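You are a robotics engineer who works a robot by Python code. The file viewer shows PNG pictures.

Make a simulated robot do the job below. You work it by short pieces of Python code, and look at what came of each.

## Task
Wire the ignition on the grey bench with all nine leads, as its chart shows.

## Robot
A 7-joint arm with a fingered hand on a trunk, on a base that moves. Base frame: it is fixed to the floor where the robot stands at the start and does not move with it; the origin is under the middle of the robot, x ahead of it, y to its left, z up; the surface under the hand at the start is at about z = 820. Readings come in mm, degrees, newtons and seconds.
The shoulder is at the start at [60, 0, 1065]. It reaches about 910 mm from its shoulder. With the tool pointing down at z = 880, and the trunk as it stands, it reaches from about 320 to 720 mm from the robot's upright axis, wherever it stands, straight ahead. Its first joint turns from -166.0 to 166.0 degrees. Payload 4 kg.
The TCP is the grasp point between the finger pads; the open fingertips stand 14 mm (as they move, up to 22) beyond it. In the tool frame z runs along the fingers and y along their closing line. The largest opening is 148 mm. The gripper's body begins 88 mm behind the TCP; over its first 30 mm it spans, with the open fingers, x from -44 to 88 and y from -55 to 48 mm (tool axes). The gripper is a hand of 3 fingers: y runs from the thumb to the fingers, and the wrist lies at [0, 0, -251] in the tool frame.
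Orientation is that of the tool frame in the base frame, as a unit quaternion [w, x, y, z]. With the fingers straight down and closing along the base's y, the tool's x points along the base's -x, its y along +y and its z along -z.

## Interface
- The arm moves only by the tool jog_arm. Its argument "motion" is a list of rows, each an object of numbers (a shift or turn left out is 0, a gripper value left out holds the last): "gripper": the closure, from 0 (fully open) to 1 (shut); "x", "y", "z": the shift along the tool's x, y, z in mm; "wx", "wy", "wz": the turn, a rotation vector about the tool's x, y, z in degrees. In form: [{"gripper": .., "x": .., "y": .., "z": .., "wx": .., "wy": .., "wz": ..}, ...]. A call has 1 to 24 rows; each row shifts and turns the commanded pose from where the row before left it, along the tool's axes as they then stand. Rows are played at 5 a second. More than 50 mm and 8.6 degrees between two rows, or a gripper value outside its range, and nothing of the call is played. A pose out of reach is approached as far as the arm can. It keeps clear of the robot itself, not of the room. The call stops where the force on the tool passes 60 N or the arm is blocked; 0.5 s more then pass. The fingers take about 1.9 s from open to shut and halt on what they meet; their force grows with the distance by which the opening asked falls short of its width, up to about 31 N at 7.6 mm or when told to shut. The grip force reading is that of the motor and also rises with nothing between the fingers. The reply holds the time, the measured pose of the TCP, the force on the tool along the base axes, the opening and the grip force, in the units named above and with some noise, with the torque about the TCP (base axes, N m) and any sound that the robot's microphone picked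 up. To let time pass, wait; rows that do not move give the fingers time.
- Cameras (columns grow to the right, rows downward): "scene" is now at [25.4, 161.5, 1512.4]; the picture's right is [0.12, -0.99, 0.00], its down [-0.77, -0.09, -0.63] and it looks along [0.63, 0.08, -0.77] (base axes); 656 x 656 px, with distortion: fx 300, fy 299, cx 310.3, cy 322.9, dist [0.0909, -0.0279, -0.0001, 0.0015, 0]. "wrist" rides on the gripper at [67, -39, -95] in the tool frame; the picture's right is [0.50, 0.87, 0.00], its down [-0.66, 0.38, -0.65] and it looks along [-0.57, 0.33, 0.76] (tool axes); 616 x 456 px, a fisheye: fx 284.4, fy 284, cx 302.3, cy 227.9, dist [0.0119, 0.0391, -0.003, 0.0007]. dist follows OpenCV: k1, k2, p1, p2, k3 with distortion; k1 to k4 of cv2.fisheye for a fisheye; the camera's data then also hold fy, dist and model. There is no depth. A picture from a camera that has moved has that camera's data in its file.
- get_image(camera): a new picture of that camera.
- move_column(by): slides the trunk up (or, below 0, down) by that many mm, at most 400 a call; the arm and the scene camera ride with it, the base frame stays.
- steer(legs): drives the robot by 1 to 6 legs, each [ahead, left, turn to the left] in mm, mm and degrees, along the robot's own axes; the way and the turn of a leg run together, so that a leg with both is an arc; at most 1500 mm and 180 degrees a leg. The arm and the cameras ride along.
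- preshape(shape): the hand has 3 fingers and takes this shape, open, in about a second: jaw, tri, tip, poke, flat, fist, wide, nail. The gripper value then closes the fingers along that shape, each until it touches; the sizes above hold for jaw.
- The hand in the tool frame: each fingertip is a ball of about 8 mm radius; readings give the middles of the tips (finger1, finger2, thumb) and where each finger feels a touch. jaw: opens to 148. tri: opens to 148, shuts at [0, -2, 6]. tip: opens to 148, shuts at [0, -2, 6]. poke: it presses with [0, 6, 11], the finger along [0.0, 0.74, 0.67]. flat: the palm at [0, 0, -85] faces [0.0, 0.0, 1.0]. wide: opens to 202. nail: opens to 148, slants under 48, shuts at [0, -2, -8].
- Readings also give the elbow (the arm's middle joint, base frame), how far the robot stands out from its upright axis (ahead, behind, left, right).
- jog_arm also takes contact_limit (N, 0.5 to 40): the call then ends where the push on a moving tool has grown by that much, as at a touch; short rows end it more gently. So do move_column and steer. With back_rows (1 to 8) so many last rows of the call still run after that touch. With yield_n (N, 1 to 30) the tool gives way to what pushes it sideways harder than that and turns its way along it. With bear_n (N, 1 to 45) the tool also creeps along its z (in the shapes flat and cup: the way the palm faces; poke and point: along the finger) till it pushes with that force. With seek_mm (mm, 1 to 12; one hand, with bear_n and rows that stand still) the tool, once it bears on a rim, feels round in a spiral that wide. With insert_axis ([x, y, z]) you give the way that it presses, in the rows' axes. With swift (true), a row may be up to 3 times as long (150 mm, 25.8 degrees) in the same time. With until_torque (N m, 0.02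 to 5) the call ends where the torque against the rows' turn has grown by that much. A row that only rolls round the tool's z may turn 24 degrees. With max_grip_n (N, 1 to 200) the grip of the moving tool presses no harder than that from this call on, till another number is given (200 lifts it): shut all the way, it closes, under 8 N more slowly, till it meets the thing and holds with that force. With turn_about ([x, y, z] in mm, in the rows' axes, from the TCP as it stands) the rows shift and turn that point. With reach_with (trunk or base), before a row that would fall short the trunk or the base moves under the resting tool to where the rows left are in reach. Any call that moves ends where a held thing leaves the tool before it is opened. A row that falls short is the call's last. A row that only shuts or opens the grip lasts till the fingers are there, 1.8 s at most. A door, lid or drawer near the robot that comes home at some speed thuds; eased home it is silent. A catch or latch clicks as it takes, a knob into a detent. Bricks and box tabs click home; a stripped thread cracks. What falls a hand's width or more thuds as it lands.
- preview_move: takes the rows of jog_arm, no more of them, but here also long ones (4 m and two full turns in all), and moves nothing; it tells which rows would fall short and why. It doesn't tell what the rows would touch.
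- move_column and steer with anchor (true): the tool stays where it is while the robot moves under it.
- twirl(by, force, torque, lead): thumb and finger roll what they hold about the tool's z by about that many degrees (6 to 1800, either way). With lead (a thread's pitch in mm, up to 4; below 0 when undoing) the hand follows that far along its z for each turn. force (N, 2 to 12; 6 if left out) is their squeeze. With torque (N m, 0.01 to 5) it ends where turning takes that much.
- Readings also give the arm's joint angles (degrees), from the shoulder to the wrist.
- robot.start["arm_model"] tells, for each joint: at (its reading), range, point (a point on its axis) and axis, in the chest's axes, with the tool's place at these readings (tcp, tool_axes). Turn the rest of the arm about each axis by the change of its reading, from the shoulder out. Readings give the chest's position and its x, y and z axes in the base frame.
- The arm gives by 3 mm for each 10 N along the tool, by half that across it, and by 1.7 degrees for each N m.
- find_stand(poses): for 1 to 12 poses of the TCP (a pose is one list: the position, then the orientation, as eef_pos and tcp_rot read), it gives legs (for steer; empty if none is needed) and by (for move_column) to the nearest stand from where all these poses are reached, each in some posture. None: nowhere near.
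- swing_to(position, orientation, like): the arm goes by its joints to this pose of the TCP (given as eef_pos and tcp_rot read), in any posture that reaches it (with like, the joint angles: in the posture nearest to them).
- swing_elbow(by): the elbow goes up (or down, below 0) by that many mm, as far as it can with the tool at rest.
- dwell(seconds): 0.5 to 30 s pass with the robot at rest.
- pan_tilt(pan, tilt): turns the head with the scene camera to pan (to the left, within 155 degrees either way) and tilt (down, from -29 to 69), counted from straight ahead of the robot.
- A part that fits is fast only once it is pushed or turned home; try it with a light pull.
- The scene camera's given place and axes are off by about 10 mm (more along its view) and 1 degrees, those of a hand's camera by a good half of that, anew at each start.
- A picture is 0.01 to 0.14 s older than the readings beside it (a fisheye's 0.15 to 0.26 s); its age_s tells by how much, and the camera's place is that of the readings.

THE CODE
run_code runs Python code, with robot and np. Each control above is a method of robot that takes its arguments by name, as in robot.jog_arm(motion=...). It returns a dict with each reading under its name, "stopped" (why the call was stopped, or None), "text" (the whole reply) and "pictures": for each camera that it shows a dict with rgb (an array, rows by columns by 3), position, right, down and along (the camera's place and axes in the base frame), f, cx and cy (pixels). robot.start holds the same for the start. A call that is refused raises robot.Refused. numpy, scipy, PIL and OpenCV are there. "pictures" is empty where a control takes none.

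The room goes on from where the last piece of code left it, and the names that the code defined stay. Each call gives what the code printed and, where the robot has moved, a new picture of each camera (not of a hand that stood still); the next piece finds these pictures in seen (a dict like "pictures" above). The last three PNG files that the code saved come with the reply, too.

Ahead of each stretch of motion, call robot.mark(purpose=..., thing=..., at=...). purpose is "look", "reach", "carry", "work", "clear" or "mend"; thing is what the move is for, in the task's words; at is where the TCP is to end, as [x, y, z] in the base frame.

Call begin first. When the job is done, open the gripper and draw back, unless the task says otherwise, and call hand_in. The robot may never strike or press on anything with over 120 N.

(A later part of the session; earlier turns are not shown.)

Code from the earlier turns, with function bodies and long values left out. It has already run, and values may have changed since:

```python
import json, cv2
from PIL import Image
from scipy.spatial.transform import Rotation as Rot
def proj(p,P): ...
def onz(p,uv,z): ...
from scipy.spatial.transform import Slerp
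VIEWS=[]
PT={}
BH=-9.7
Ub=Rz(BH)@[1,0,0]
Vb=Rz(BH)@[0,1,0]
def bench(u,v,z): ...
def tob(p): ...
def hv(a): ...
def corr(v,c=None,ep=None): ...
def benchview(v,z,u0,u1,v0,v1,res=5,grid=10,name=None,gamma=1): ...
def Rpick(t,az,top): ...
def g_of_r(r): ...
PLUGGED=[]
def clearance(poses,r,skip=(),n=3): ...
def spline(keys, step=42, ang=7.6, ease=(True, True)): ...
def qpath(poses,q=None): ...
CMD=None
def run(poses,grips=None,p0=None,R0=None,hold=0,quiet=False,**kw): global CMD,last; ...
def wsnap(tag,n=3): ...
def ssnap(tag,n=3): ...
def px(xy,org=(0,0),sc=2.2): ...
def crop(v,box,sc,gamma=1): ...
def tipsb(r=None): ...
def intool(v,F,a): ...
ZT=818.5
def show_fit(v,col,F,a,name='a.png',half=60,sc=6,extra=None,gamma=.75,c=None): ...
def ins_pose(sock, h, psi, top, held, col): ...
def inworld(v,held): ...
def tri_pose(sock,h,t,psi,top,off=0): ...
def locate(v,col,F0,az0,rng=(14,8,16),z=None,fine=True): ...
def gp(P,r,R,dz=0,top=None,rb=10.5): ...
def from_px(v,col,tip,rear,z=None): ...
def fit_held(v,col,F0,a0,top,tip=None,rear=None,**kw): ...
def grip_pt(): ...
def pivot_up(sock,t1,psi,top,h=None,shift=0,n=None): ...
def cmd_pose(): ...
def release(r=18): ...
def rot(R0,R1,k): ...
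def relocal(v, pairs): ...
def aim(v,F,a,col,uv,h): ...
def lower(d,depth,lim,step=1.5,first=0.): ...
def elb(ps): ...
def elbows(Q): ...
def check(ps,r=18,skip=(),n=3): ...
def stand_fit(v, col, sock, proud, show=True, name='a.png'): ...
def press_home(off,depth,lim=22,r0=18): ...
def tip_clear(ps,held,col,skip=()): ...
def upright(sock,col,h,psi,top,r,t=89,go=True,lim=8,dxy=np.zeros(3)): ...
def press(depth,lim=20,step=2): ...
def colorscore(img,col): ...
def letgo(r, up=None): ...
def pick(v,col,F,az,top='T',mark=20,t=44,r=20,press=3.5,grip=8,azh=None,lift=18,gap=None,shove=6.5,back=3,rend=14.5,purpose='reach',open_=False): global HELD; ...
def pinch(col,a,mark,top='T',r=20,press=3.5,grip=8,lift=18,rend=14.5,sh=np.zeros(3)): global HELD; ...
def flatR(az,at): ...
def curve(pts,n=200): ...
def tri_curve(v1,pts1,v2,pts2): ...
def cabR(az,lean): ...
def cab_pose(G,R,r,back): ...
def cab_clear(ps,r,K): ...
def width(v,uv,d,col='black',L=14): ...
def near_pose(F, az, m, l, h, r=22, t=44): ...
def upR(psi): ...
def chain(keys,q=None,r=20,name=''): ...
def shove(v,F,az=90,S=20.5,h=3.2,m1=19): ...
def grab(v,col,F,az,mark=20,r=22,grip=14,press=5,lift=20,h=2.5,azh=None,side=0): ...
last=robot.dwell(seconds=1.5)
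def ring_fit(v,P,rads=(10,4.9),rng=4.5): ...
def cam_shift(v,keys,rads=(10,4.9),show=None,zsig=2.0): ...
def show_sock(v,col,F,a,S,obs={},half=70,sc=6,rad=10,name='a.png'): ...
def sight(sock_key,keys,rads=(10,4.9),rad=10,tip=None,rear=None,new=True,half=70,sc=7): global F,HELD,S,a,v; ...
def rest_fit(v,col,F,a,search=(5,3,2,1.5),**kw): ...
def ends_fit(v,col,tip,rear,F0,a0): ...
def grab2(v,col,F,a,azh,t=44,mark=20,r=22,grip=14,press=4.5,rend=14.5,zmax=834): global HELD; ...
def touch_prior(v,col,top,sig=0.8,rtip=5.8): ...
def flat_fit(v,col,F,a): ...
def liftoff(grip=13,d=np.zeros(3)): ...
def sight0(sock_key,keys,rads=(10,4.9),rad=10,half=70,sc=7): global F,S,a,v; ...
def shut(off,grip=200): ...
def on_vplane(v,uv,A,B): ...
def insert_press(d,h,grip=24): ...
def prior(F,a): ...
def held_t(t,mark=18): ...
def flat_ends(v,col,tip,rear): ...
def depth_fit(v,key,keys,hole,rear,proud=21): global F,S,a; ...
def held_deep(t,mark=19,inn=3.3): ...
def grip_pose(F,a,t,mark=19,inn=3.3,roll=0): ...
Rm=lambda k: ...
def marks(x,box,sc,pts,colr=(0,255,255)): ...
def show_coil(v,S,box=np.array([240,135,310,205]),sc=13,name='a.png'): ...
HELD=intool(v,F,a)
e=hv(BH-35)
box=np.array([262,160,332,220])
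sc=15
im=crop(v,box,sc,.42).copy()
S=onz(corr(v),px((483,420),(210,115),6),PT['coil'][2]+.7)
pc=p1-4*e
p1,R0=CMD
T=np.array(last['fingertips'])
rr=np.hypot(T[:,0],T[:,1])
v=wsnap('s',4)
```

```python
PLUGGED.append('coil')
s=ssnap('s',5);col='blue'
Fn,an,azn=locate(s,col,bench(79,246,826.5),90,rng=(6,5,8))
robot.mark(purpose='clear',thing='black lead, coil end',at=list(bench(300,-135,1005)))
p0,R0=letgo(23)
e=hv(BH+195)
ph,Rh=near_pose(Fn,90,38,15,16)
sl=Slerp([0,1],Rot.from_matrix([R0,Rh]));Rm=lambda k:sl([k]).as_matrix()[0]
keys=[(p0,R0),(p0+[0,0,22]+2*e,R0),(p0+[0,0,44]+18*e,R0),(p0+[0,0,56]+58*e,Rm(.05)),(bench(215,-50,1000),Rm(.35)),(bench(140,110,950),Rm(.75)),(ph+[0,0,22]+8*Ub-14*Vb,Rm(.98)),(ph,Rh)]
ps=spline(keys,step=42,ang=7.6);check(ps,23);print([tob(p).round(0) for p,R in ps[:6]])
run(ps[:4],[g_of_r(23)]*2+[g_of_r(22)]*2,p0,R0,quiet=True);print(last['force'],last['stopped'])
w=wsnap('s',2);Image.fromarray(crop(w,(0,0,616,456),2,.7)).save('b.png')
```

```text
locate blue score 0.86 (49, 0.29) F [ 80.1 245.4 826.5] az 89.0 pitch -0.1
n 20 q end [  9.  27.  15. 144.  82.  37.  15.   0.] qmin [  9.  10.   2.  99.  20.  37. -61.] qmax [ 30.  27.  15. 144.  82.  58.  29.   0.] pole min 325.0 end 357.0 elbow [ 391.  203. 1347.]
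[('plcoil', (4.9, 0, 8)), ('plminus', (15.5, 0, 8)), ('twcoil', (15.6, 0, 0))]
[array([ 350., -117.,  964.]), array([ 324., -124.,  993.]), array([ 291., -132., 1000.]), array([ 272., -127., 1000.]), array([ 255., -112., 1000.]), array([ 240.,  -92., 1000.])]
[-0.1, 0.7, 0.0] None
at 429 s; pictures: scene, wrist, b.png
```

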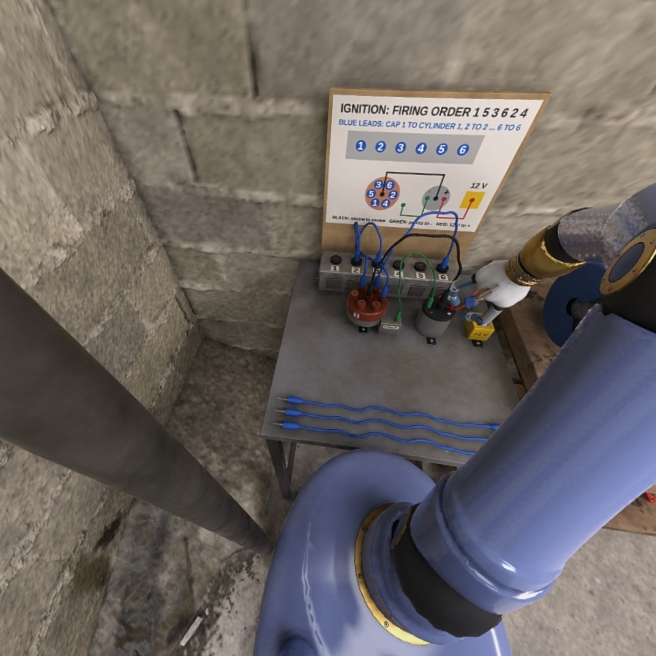

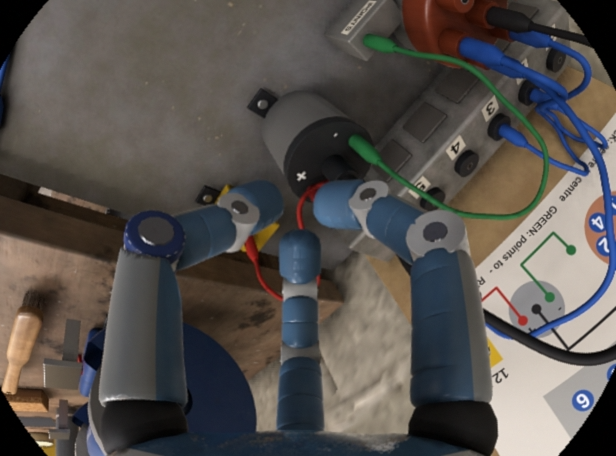

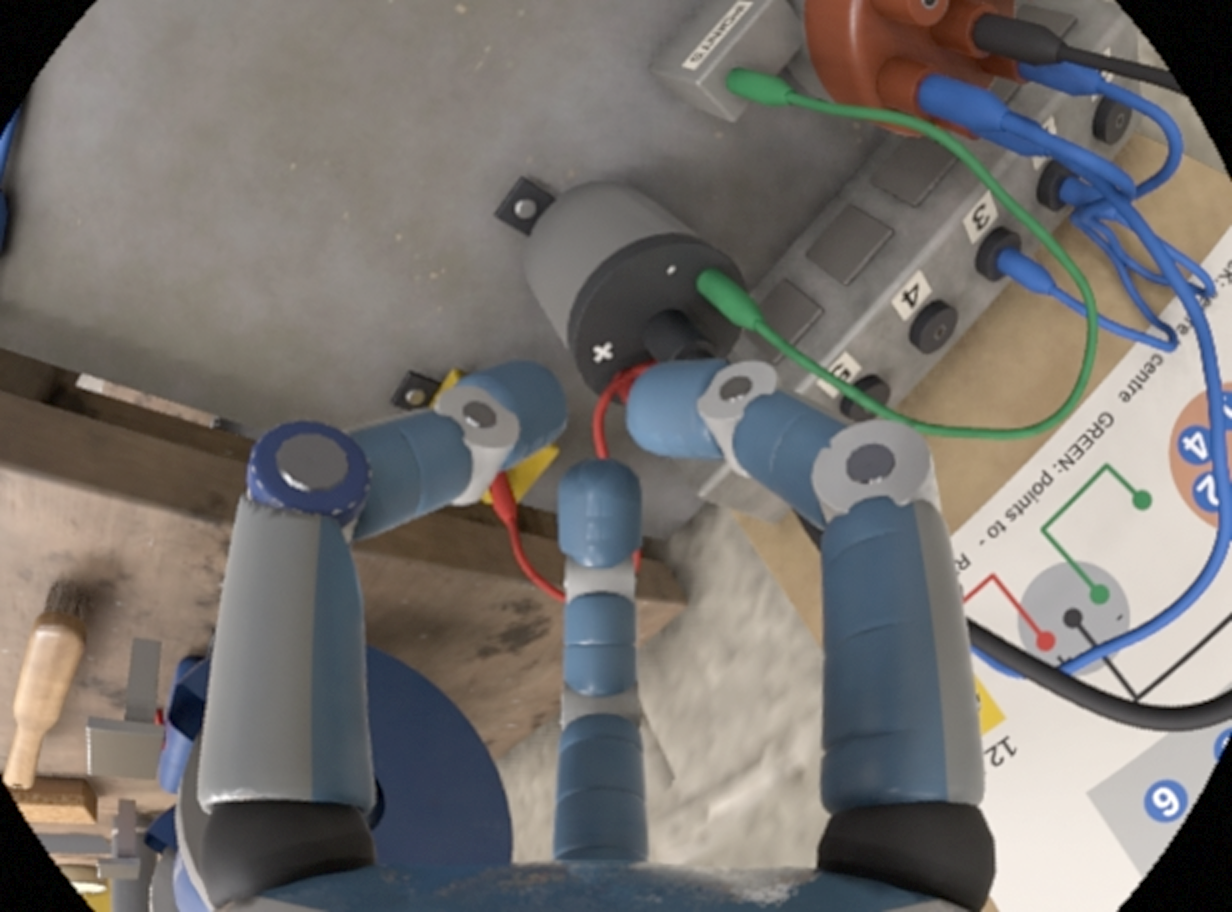

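```python
print(last['fingertips'],g_of_r(22),g_of_r(23))
VD=w
robot.mark(purpose='reach',thing='blue lead 4, left plug',at=list(ph))
rest=ps[4:];run(rest,[g_of_r(26)]*6+[g_of_r(22)]*(len(rest)-6),hold=2)
v=wsnap('h',4);F,a,az=locate(v,col,Fn,90,rng=(6,5,8));show_fit(v,col,F,a,half=80,sc=5,gamma=.7)
SB=ssnap('s',6);Image.fromarray(crop(SB,(310,190,510,370),5,.75)).save('b.png')
```

```text
[[18.3, 10.5, 6.1], [-17.1, 10.5, 4.9], [0.2, -20.4, 4.8]] 0.8108108108108107 0.7972972972972973
t 432.8 stop None p [514.3 402.6 857.9] F [0.6, -0.6, 1.2] M [-0.01, 0.01, -0.02] w 27.5 ff 0.1 tips [[19.1, 10.7, 6.1], [-19.2, 10.8, 5.7], [-0.1, -21.6, 5.7]] q [8, 27, 14, 144, 81, 38, 17] {'mean force': [0.08, -0.03, -0.05]}
   err [ 0.2 -1.9  0.9] [-0.06  0.37  0.04]
locate blue score 0.97 (93, 0.32) F [ 79.5 245.5 826.5] az 90.0 pitch -0.4
box (np.int64(215), np.int64(100), np.int64(375), np.int64(260)) sc 5
at 433 s; pictures: scene, wrist, a.png, b.png
```

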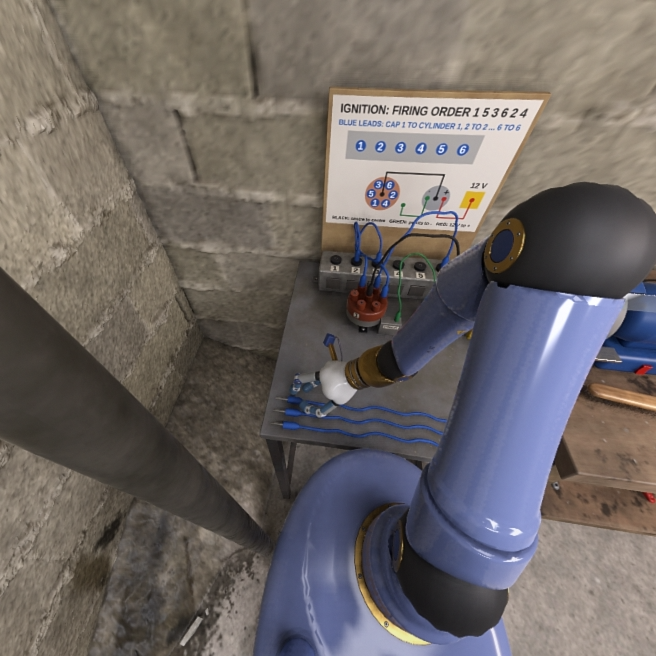

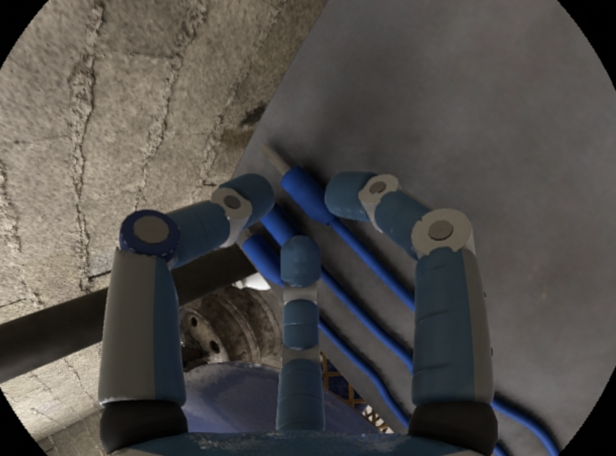

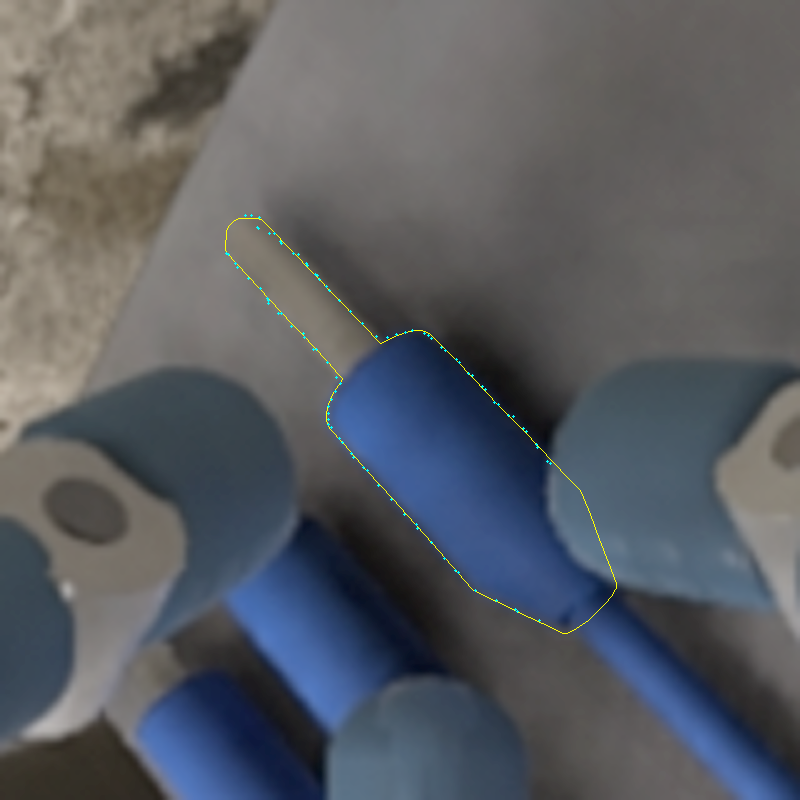

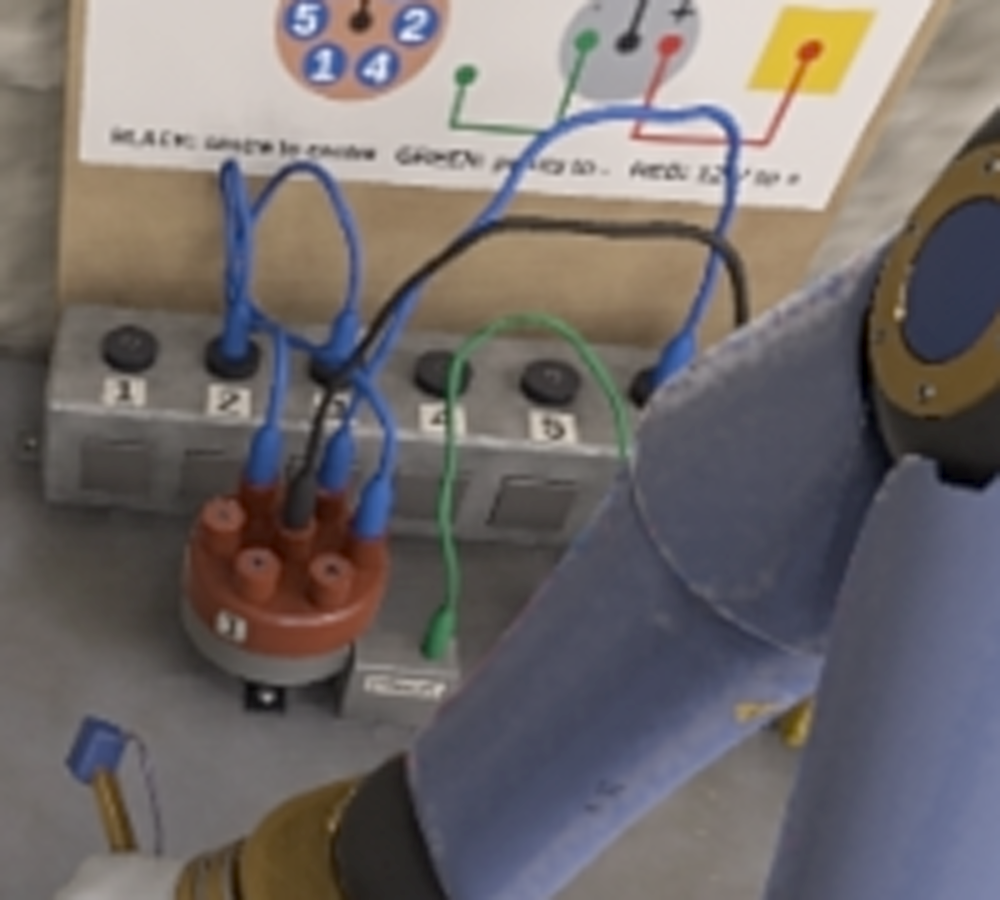

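```python
def shove(v,F,az=90,S=28,h=3.4,m1=23,az2=None):
    az2=az if az2 is None else az2
    def N(m,l,hh,k=0):
        a=hv(BH+90);n=Ub;azh=az+(az2-az)*k;R=Rpick(44,BH+azh,'T');nh=hv(BH+azh-90)
        return gp(F-m*a-l*n+0.866*22*nh,22,R,hh,'T'),R
    ps=[N(37,15,10),N(36,15,h+1),N(35.5,12,h),N(34.5,3,h,.3),N(33.5,13.5-S+2,h,.7),N(33,13.5-S,h,1),N(32,17-S,h+.5,1),N(27,18-S,h+.5,1),N(m1,18-S,h+.5,1)]
    print(qpath(ps)[:,3].round(0))
    run(ps,None,v['tcp'],v['R'],hold=2,quiet=True);print(last['force'],last.get('touch'),tipsb())
    return wsnap('sh',3)
robot.mark(purpose='reach',thing='blue lead 4, left plug',at=list(near_pose(F,90,23,-10,3.9)[0]))
v=shove(v,F)
F,a,az=locate(v,col,F+25*Ub,86,rng=(12,12,16));F,a,az=flat_fit(v,col,F,a)
show_fit(v,col,F,a,half=80,sc=5);
```

```text
[144. 144. 143. 141. 138. 138. 139. 139. 139.]
[-0.5, -1.4, -1.2] None [array([128.6, 224.5, 834.2]), array([ 90.6, 223.2, 833.2]), array([109.4, 247.5, 856.9])]
locate blue score 0.91 (74, 0.44) F [105.4 254.3 826.9] az 80.9 pitch 7.4
(84, 0.3) [105.3 253.4 826.5] 84.7
box (np.int64(214), np.int64(115), np.int64(374), np.int64(275)) sc 5
at 435 s; pictures: scene, wrist, a.png
```

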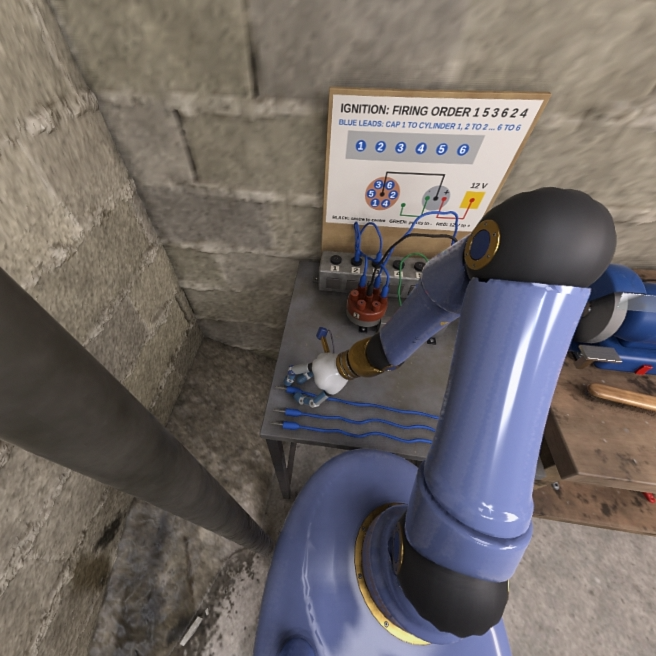

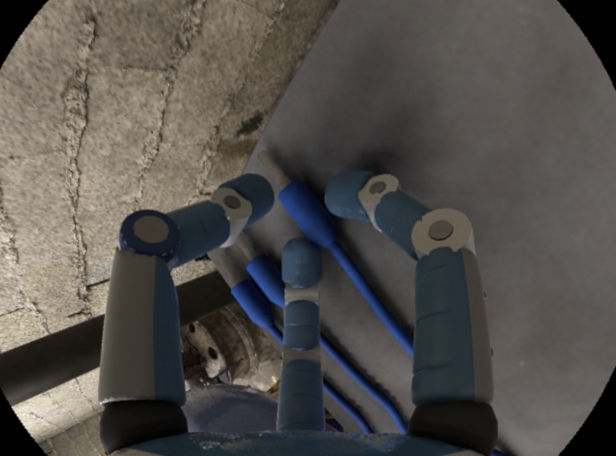

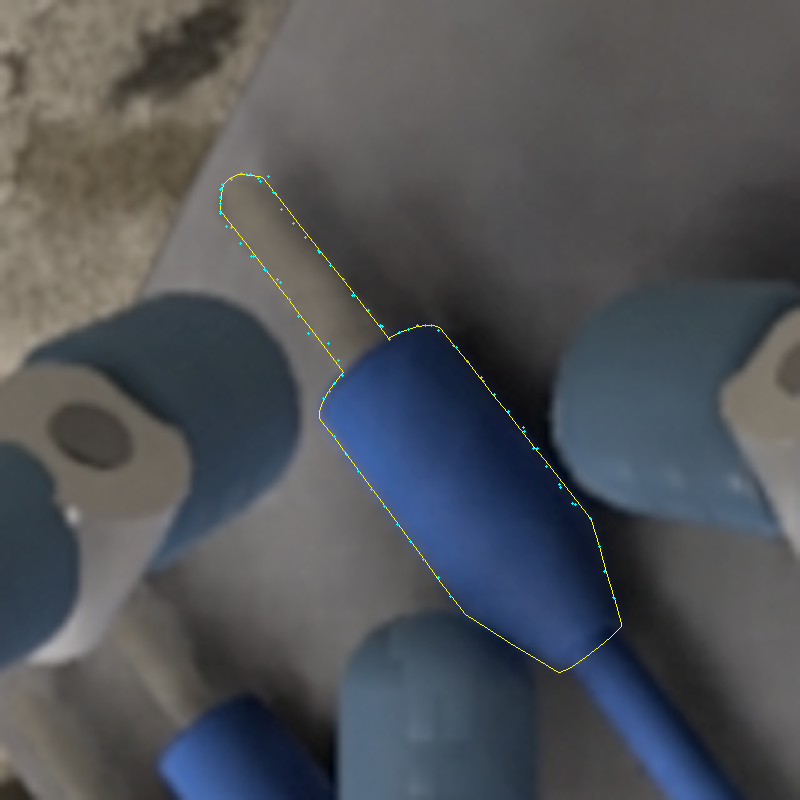

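```python
Fq,aq,azq=flat_fit(v,col,bench(49,248,826.5),hv(BH+90))
vh=[x for x in VIEWS if x['cam']=='wrist'][-2];flat_fit(vh,col,bench(49,246,826.5),hv(BH+90))
s=ssnap('s',6);locate(s,col,bench(49,246,826.5),90,rng=(6,5,8));locate(s,col,F,az,rng=(8,5,8));benchview(s,ZT+8,0,150,180,300,res=6,name='a.png',gamma=.8);print(v['age_s'])
```

```text
(50, 0.5) [ 48.6 247.3 826.6] 86.6
(28, 0.78) [ 49.2 244.  826.6] 91.1
locate blue score 0.87 (52, 0.3) F [ 50.2 244.7 826.5] az 89.4 pitch -0.1
locate blue score 0.75 (51, 0.54) F [107.  253.  826.5] az 86.5 pitch -0.0
0.227
at 435 s; pictures: a.png
```

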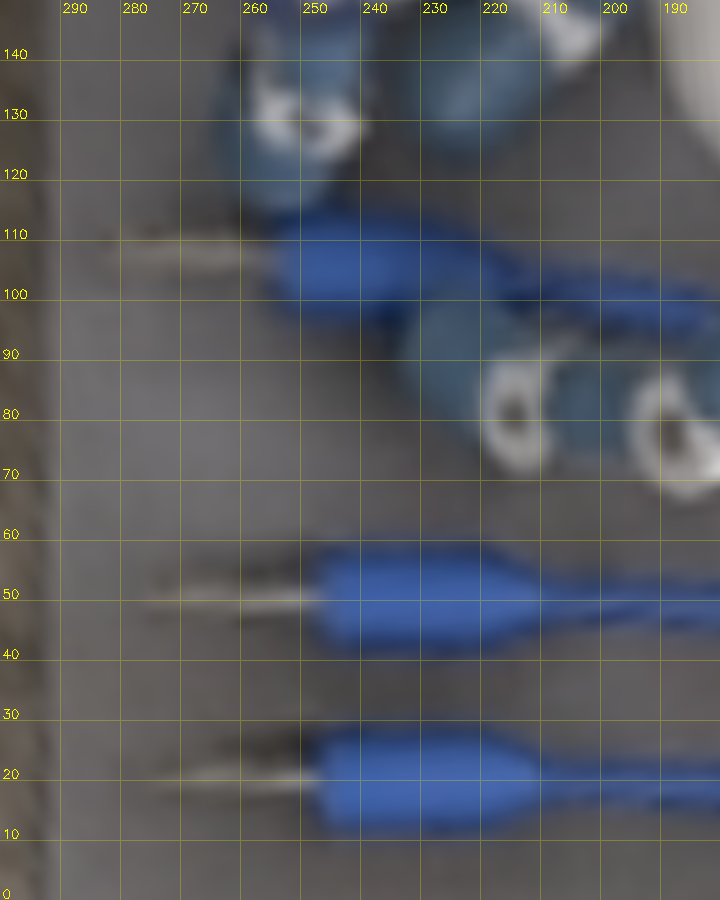

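```python
F=bench(105.5,252.5,826.5);az=85.3;a=hv(BH+az)
robot.mark(purpose='reach',thing='blue lead 4, left plug',at=list(F-20*a))
w=grab2(v,col,F,a,az,mark=22.5,grip=13,press=5.5,zmax=831.8)
```

```text
touch True [-0.3, -0.5, 1.6] [[15.2, 13.2, 14.7], [-14.5, 14.4, 14.8], None] [array([121.6, 227.1, 828.7]), array([ 83.4, 231.3, 829.4]), array([104.2, 252. , 851.2])]
shut [-1.0, 0.6, 1.5] 13.0 [[7.0, 5.2, 3.1], [-7.3, 3.5, 2.3], [1.2, -7.8, 8.2]] [array([114.9, 232.4, 829.8]), array([ 90.3, 234.8, 829.4]), array([103.2, 243.4, 840. ])]
box (np.int64(209), np.int64(119), np.int64(369), np.int64(279)) sc 5
at 439 s; pictures: scene, wrist, a.png
```

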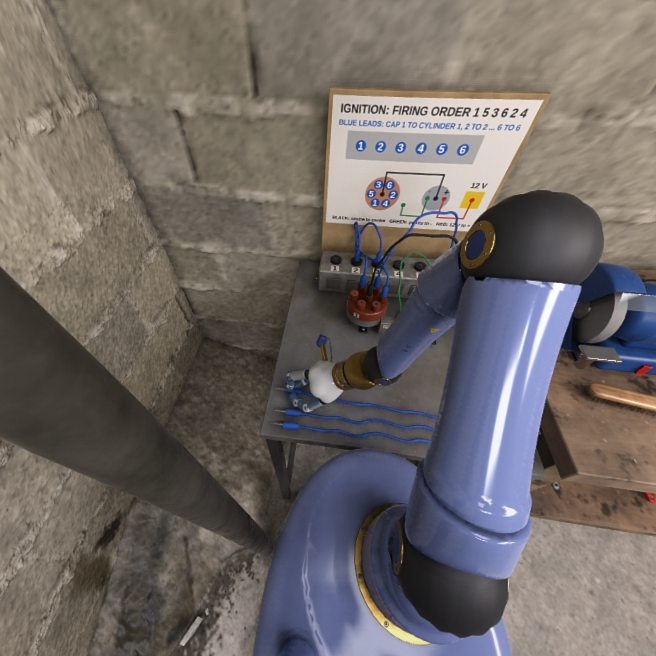

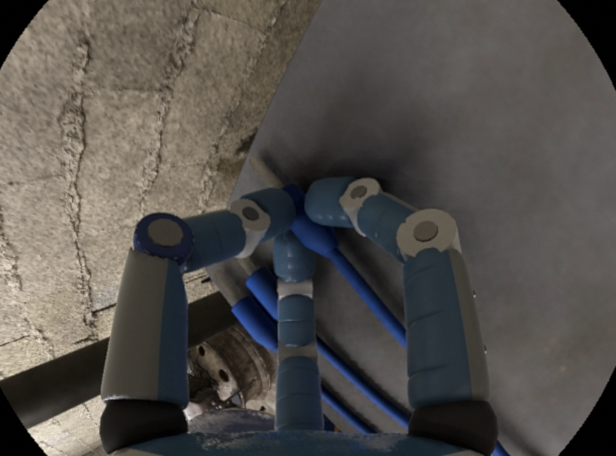

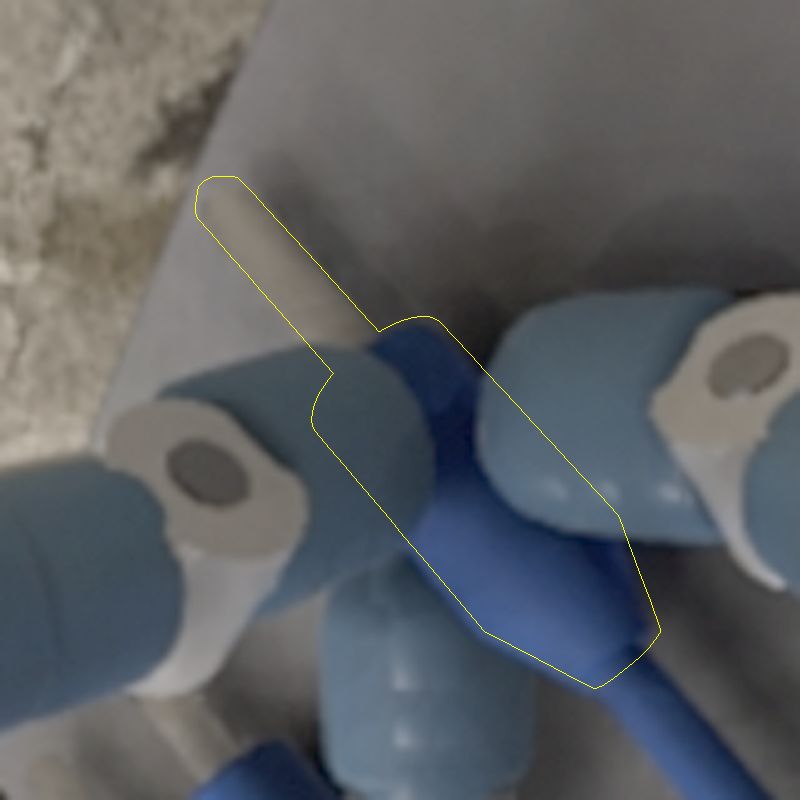

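```python
org=(209,119)
def depth_of(v,F,a):
    Ft,at=intool(v,F,a);T=v['tips'];m=(T[0]+T[1])/2;d=m-Ft;d=d-(d@at)*at;n=np.cross([1.,0,0],at);n=n*np.sign(n[2])
    return round(float(d@n),1)   # >0: plug lies inside the pair's line
w=wsnap('held',4)
Fh,ah=fit_held(w,col,*inworld(w,HELD),'T',tip=px((210,190),org,5),rear=px((618,668),org,5));show_fit(w,col,Fh,ah,half=80,sc=5,gamma=.6,c=np.array([289,199]));print(tob(Fh),depth_of(w,Fh,ah),w['tips'],last['gripper_opening'] if 'gripper_opening' in last else [k for k in last])
```

```text
(58, 0.35) F_tool [-0.3 -9.7 18.1] t 45.5 skew -0.2 marks [20.6, 20.4, 10.9] dist [12.8, 12.0, 11.6]
box (np.int64(209), np.int64(119), np.int64(369), np.int64(279)) sc 5
[104.08 254.04 828.3 ] -0.9 [[ 12.4   4.    2.6]
 [-12.3   4.    3. ]
 [ -0.2 -10.3   2.2]] ['stopped', 'text', 'clock', 'eef_pos', 'tcp_rot', 'force', 'mean force', 'moment', 'gripper_width', 'finger_force', 'shape', 'fingertips', 'touch', 'joint angles', 'elbow', "joints allow a turn about the tool's z of", 'trunk travel left (down, up)', 'robot x, y, heading', 'stands out', 'chest position', 'chest axes', 'head pan, tilt', 'pictures']
at 439 s; pictures: a.png
```

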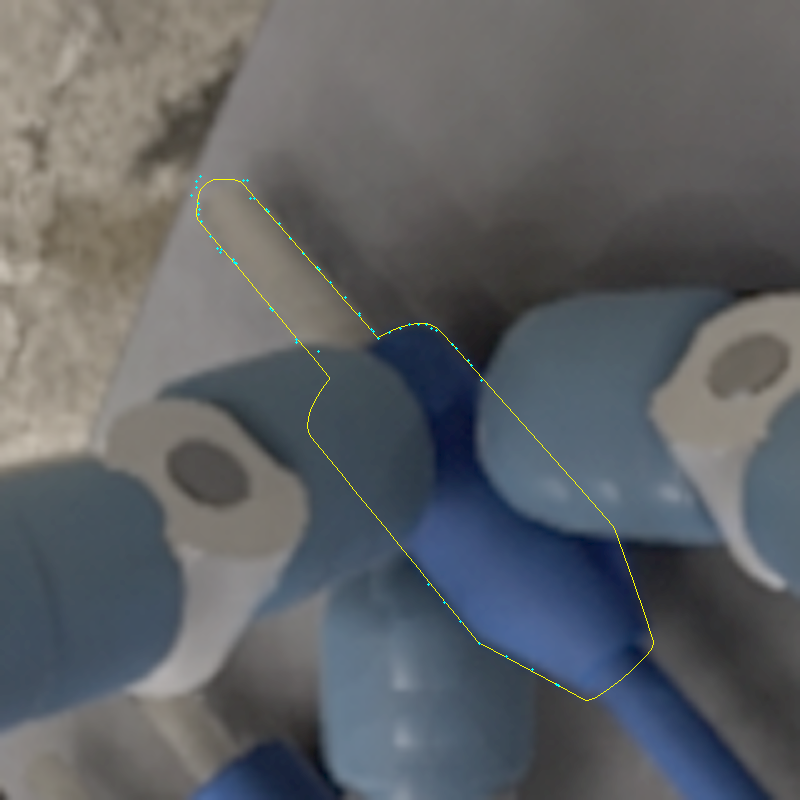

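```python
HELD=intool(w,Fh,ah)
AK=np.array([bench(*x) for x in [(360,71,960),(361,68,1000),(368,45,1060),(378,0,1105),(378,-60,1105),(366,-105,1060),(356,-114,966)]])
A2=np.array([bench(*x) for x in [(360,33,960),(364,33,985),(385,42,1000),(430,65,985),(480,90,965)]])
for psi in (85,95,105,115,130):
    p1,R1=ins_pose(PT['c4'],10,psi,'T',HELD,col);p2,R2=ins_pose(PT['c4'],-12,psi,'T',HELD,col)
    pp=[(p1,R1),(p2,R2)];print(psi,clearance(pp,14,(),3),clearance(pp,20,(),3)[:1],cab_clear(pp,14,AK))
for t in (72,85):
  for psi in (90,105,120,135,150,165,180):
    p3,R3=tri_pose(PT['c4'],38,t,psi,'T');print('   upright',t,psi,clearance([(p3,R3)],20,(),3)[:1],clearance([(p3-[0,0,19],R3)],13,(),3)[:2],clearance([(p3-[0,0,19],R3)],19,(),3)[:1],cab_clear([(p3,R3)],20,AK))
```

```text
85 [('plc2', (9.5, 1, 8)), ('plc0', (10.3, 1, 9)), ('twc4', (15.6, 1, 0))] [('plc2', (4.6, 1, 8))] [-9.0, -6.0]
95 [('plc0', (8.8, 1, 9)), ('plc2', (10.4, 1, 8)), ('twc4', (15.6, 1, 0))] [('plc2', (5.9, 1, 8))] [-4.0, -8.0]
105 [('plc0', (7.8, 1, 9)), ('plc2', (11.7, 1, 8)), ('twc4', (15.6, 1, 0))] [('plc0', (6.9, 1, 9))] [2.0, -3.0]
115 [('plc0', (7.5, 1, 9)), ('plc2', (13.4, 1, 8)), ('twc4', (15.6, 1, 0))] [('plc0', (6.0, 1, 9))] [7.0, 3.0]
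130 [('plc0', (8.4, 1, 9)), ('twc4', (15.6, 1, 0)), ('plc2', (16.5, 1, 8))] [('plc0', (4.4, 1, 8))] [13.0, 11.0]
   upright 72 90 [('plc2', (3.5, 0, 8))] [('plc2', (4.4, 0, 10)), ('twc4', (7.2, 0, 0))] [('plc2', (-0.7, 0, 9))] [-8.0]
   upright 72 105 [('plc2', (5.0, 0, 8))] [('plc0', (5.8, 0, 10)), ('plc2', (6.8, 0, 9))] [('plc2', (2.5, 0, 9))] [-9.0]
   upright 72 120 [('plc0', (7.5, 0, 8))] [('plc0', (3.1, 0, 10)), ('twc4', (7.2, 0, 0))] [('plc0', (1.9, 0, 9))] [-6.0]
   upright 72 135 [('plc0', (4.3, 0, 8))] [('plc0', (2.5, 0, 10)), ('twc4', (7.2, 0, 0))] [('plc0', (-1.1, 0, 9))] [-5.0]
   upright 72 150 [('plc0', (3.3, 0, 8))] [('plc0', (4.1, 0, 10)), ('twc4', (7.2, 0, 0))] [('plc0', (-0.9, 0, 9))] [4.0]
   upright 72 165 [('plc0', (4.7, 0, 8))] [('plc0', (6.5, 0, 9)), ('twc4', (7.2, 0, 0))] [('plc0', (2.3, 0, 9))] [10.0]
   upright 72 180 [('plc0', (8.1, 0, 8))] [('twc4', (7.2, 0, 0)), ('plc0', (10.0, 0, 9))] [('plc0', (7.2, 0, 9))] [15.0]
   upright 85 90 [('plc2', (2.5, 0, 8))] [('plc2', (0.3, 0, 10)), ('twc4', (10.1, 0, 0))] [('plc2', (-2.3, 0, 9))] [-6.0]
   upright 85 105 [('plc2', (3.9, 0, 8))] [('plc2', (2.4, 0, 10)), ('plc0', (8.7, 0, 10))] [('plc2', (-0.0, 0, 9))] [-8.0]
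   upright 85 120 [('plc0', (7.1, 0, 8))] [('plc0', (3.7, 0, 10)), ('plc2', (6.8, 0, 10))] [('plc0', (2.7, 0, 10))] [-7.0]
   upright 85 135 [('plc0', (3.6, 0, 8))] [('plc0', (0.6, 0, 10)), ('twc4', (10.1, 0, 0))] [('plc0', (-1.2, 0, 9))] [-7.0]
   upright 85 150 [('plc0', (2.3, 0, 8))] [('plc0', (0.1, 0, 10)), ('twc4', (10.1, 0, 0))] [('plc0', (-2.6, 0, 9))] [-5.0]
   upright 85 165 [('plc0', (3.6, 0, 8))] [('plc0', (2.1, 0, 10)), ('twc4', (10.1, 0, 0))] [('plc0', (-0.3, 0, 9))] [4.0]
   upright 85 180 [('plc0', (7.1, 0, 8))] [('plc0', (6.5, 0, 10)), ('plc2', (6.7, 0, 18))] [('plc0', (4.5, 0, 9))] [9.0]
at 439 s; pictures: none, as the robot has not moved
```

```python
robot.mark(purpose='carry',thing='blue lead 4 to cap tower 4',at=list(PT['c4']+[0,0,60]))
w=liftoff(13,8*Ub+2*Vb)
print(last['gripper_width'])
psi=108
p0,R0=CMD;p1,R1=ins_pose(PT['c4'],11,psi,'T',HELD,col)
Ra=Rpick(44,BH+78,'T');sl=Slerp([0,1],Rot.from_matrix([Ra,R1]));Rm=lambda k:sl([k]).as_matrix()[0]
keys=[(p0,R0),(bench(190,250,905),Ra),(bench(262,240,948),Rm(.08)),(bench(285,150,992),Rm(.55)),(p1+[0,0,8]-16*Ub+10*Vb,Rm(.95)),(p1,R1)]
ps=spline(keys,step=42,ang=7.8);check(ps,14);print(tip_clear(ps,HELD,col))
```

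```text
t 440.0 stop None p [545.7 425.3 867.3] F [0.4, 0.4, 0.7] M [-0.01, -0.03, -0.01] w 20.5 ff 12.8 tips [[13.2, 4.8, 3.5], [-12.9, 4.6, 2.6], [-0.3, -10.3, 1.7]] q [6, 27, 17, 141, 89, 35, 19] {'touch': [[7.8, 5.1, 4.3], [-7.5, 4.3, 2.2], [0.3, -5.4, 6.8]]}
   err [1.3 1.2 2.6] [0.02 0.02 0.06]
box (np.int64(210), np.int64(121), np.int64(370), np.int64(281)) sc 5
20.5
n 17 q end [-40.  36. -21.  90. -36.  64. 113.   0.] qmin [-40.  22. -21.  90. -36.  34.  23.] qmax [  5.  36.  17. 139.  87.  64. 113.   0.] pole min 228.0 end 229.0 elbow [ 415.  355. 1315.]
[('plc0', (22.7, 16, 0)), ('plc2', (24.3, 16, 8)), ('table', (37.3, 0, 16))]
[(11.0, 'twc4', 16), (24.0, 'twc1', 14), (29.8, 'plc0', 16)]
at 440 s; pictures: scene, wrist, a.png
```

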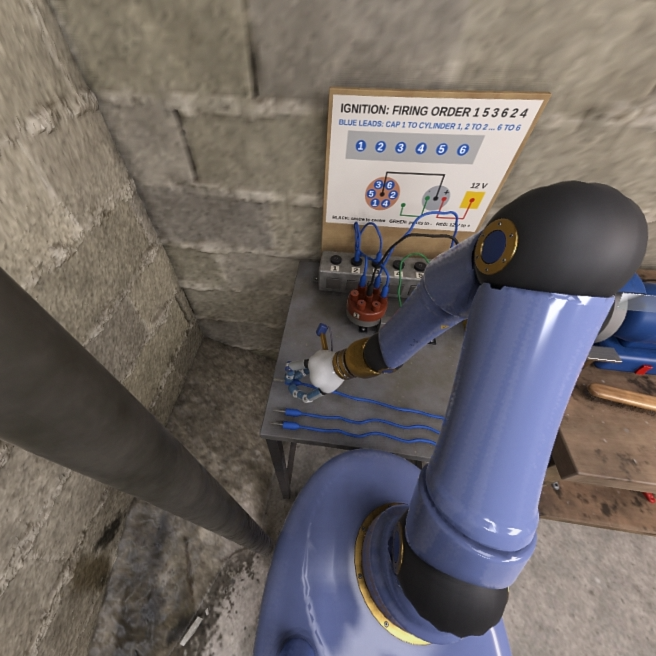

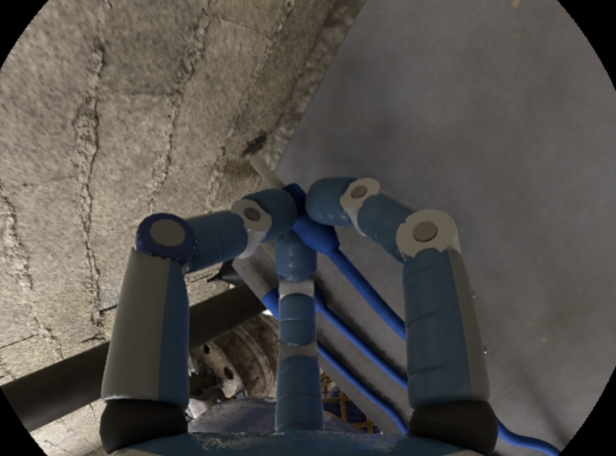

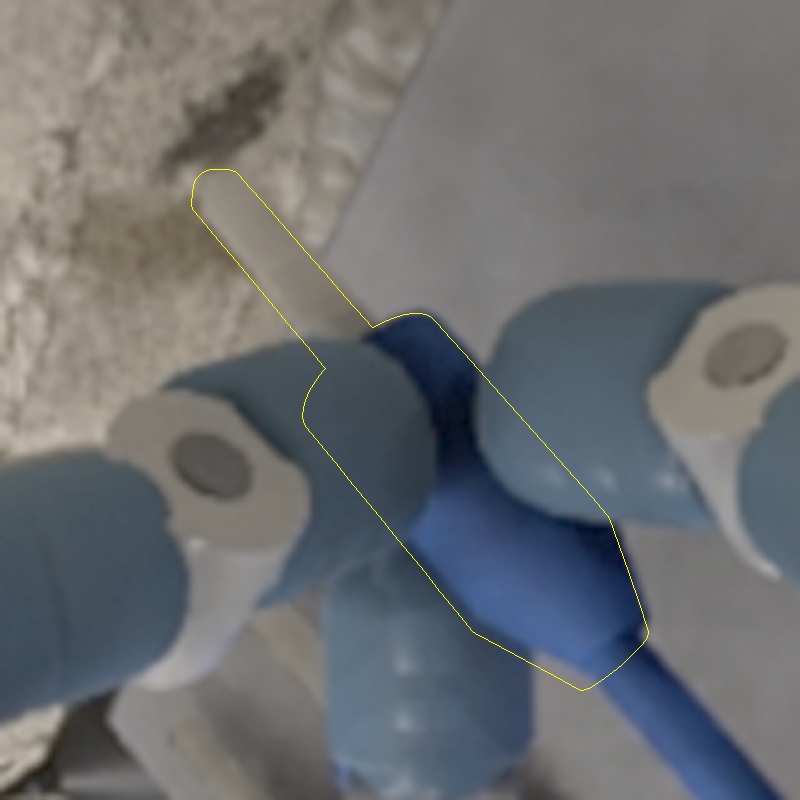

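```python
Fh,ah=fit_held(w,col,*inworld(w,HELD),'T',tip=px((210,180),(210,121),5),rear=px((616,655),(210,121),5));HELD=intool(w,Fh,ah)
p1,R1=ins_pose(PT['c4'],11,psi,'T',HELD,col);sl=Slerp([0,1],Rot.from_matrix([Ra,R1]))
keys=[(p0,R0),(bench(190,250,905),Ra),(bench(262,240,948),Rm(.08)),(bench(285,150,992),Rm(.55)),(p1+[0,0,8]-16*Ub+10*Vb,Rm(.95)),(p1,R1)]
ps=spline(keys,step=42,ang=7.8)
run(ps,hold=2)
sight0('c4',['c4','c1']);Image.fromarray(crop(v,(220,130,380,290),6,.5)).save('b.png')
```

```text
(63, 0.44) F_tool [-0.7 -8.9 19.3] t 44.9 skew -0.4 marks [20.8, 21.5, 11.5] dist [14.1, 12.3, 13.5]
t 444.0 stop None p [727.2 215.2 987.3] F [-0.9, 1.1, 0.8] M [-0.01, -0.07, -0.05] w 18.5 ff 13.2 tips [[11.9, 4.8, 4.0], [-14.0, 3.2, 4.4], [-0.2, -8.3, 1.9]] q [-41, 37, -23, 90, -36, 64, 112] {'mean force': [-0.22, 0.13, 1.14], 'touch': [[7.3, 3.8, 3.2], [-8.0, 3.8, 4.5], [-0.3, -6.4, 7.0]]}
   err [0.5 1.4 1.8] [ 0.13 -0.24  0.13]
c4 [-0.6  0.2] 15.2 | c1 [-2.1 -1.5] 13.2 | 
shift [-2.5 -2.4 -1.5] res [ 0.1  1.7 -0.1 -0.6]
tip-S [ 2.1  2.9 14.2] [ 0.  0. -1.]
box (np.int64(192), np.int64(100), np.int64(332), np.int64(240)) 7
at 444 s; pictures: scene, wrist, a.png, b.png
```

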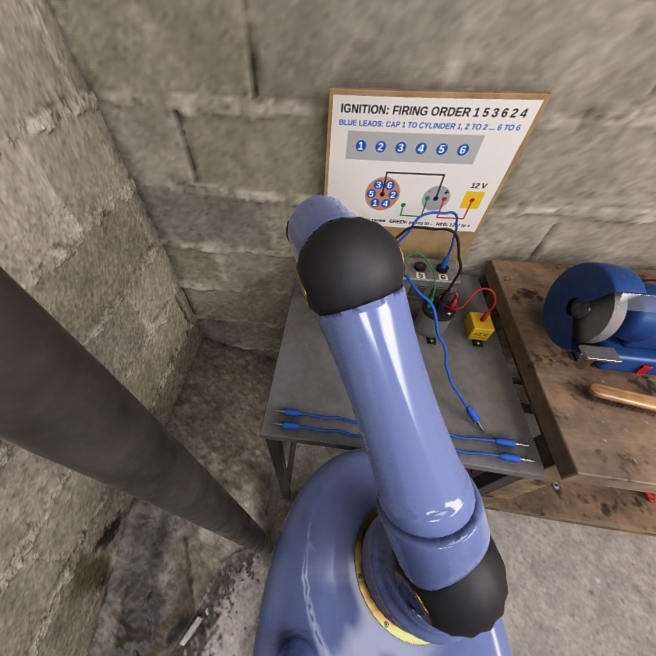

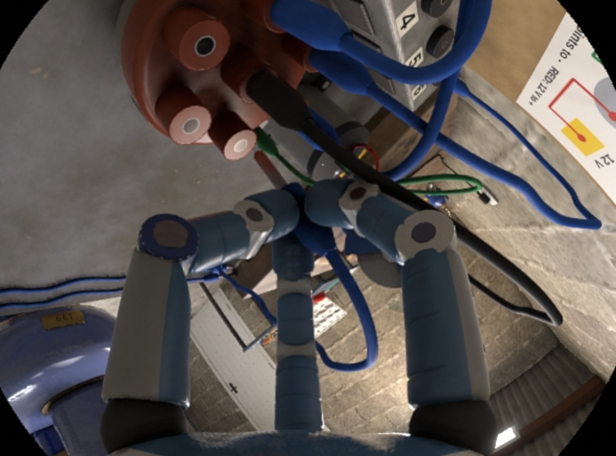

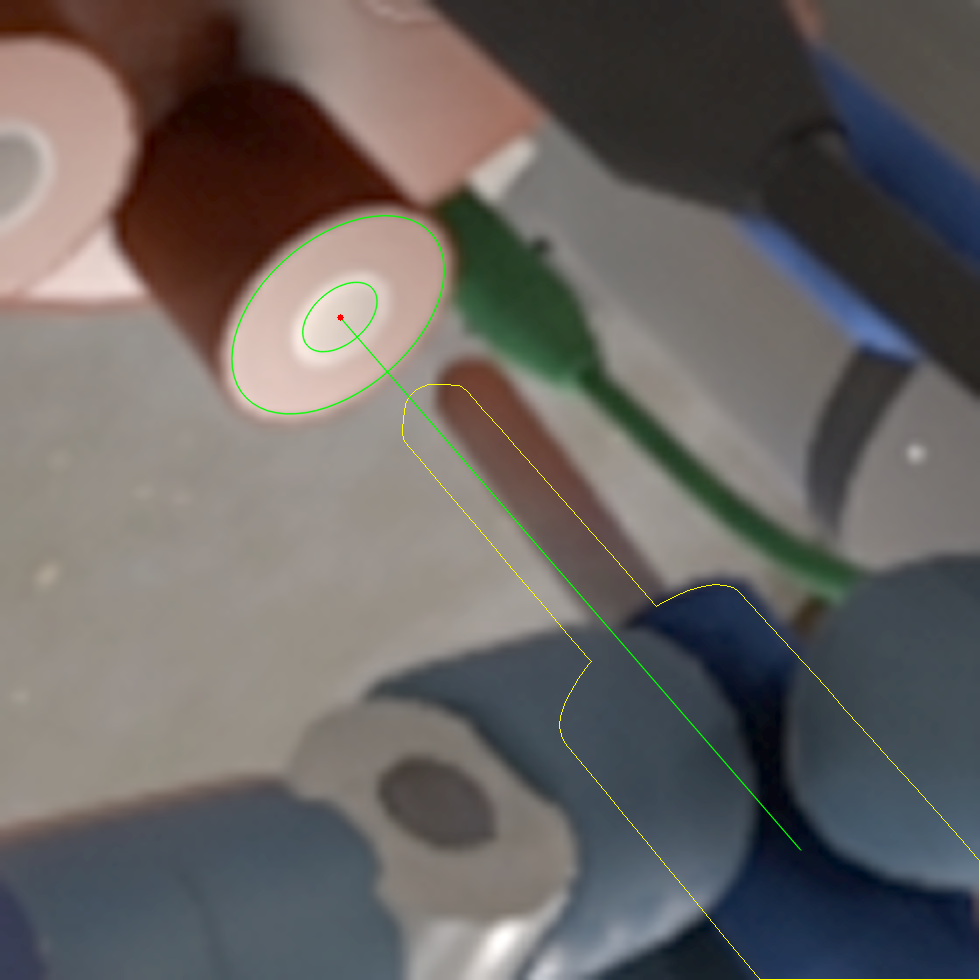

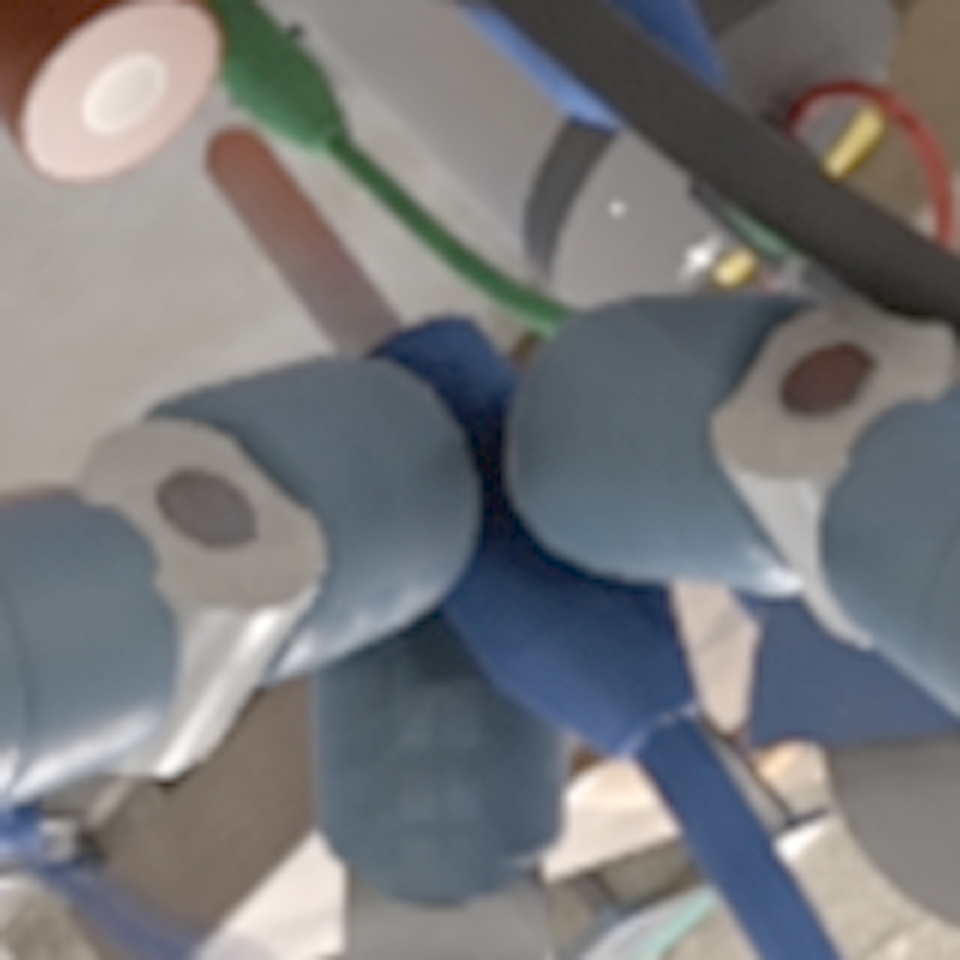

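```python
org=(220,130)
sight('c4',['c4','c1','c5'],tip=px((229,142),org,6),rear=px((660,730),org,6),new=False)
show_fit(v,col,F,a,name='b.png',half=80,sc=6,gamma=.5,c=np.array([300,210]));print(depth_of(v,F,a),v['age_s'])
```

```text
c4 [-0.6  0.2] 15.2 | c1 [-2.1 -1.5] 13.2 | c5 [-1.  -0.9] 10.9 | 
shift [-1.2 -1.2 -0.6] res [ 0.7  0.6 -0.2 -2.3 -0.2  0.2]
(71, 0.32) F_tool [-0.7 -8.1 21.5] t 47.8 skew -3.4 marks [20.9, 21.0, 14.4] dist [14.0, 12.5, 13.4]
tip-S [ 3.7 -1.4 12.4] [ 0.06 -0.04 -1.  ]
box (np.int64(193), np.int64(99), np.int64(333), np.int64(239)) 7
box (np.int64(220), np.int64(130), np.int64(380), np.int64(290)) sc 6
-2.7 0.249
at 444 s; pictures: a.png, b.png
```

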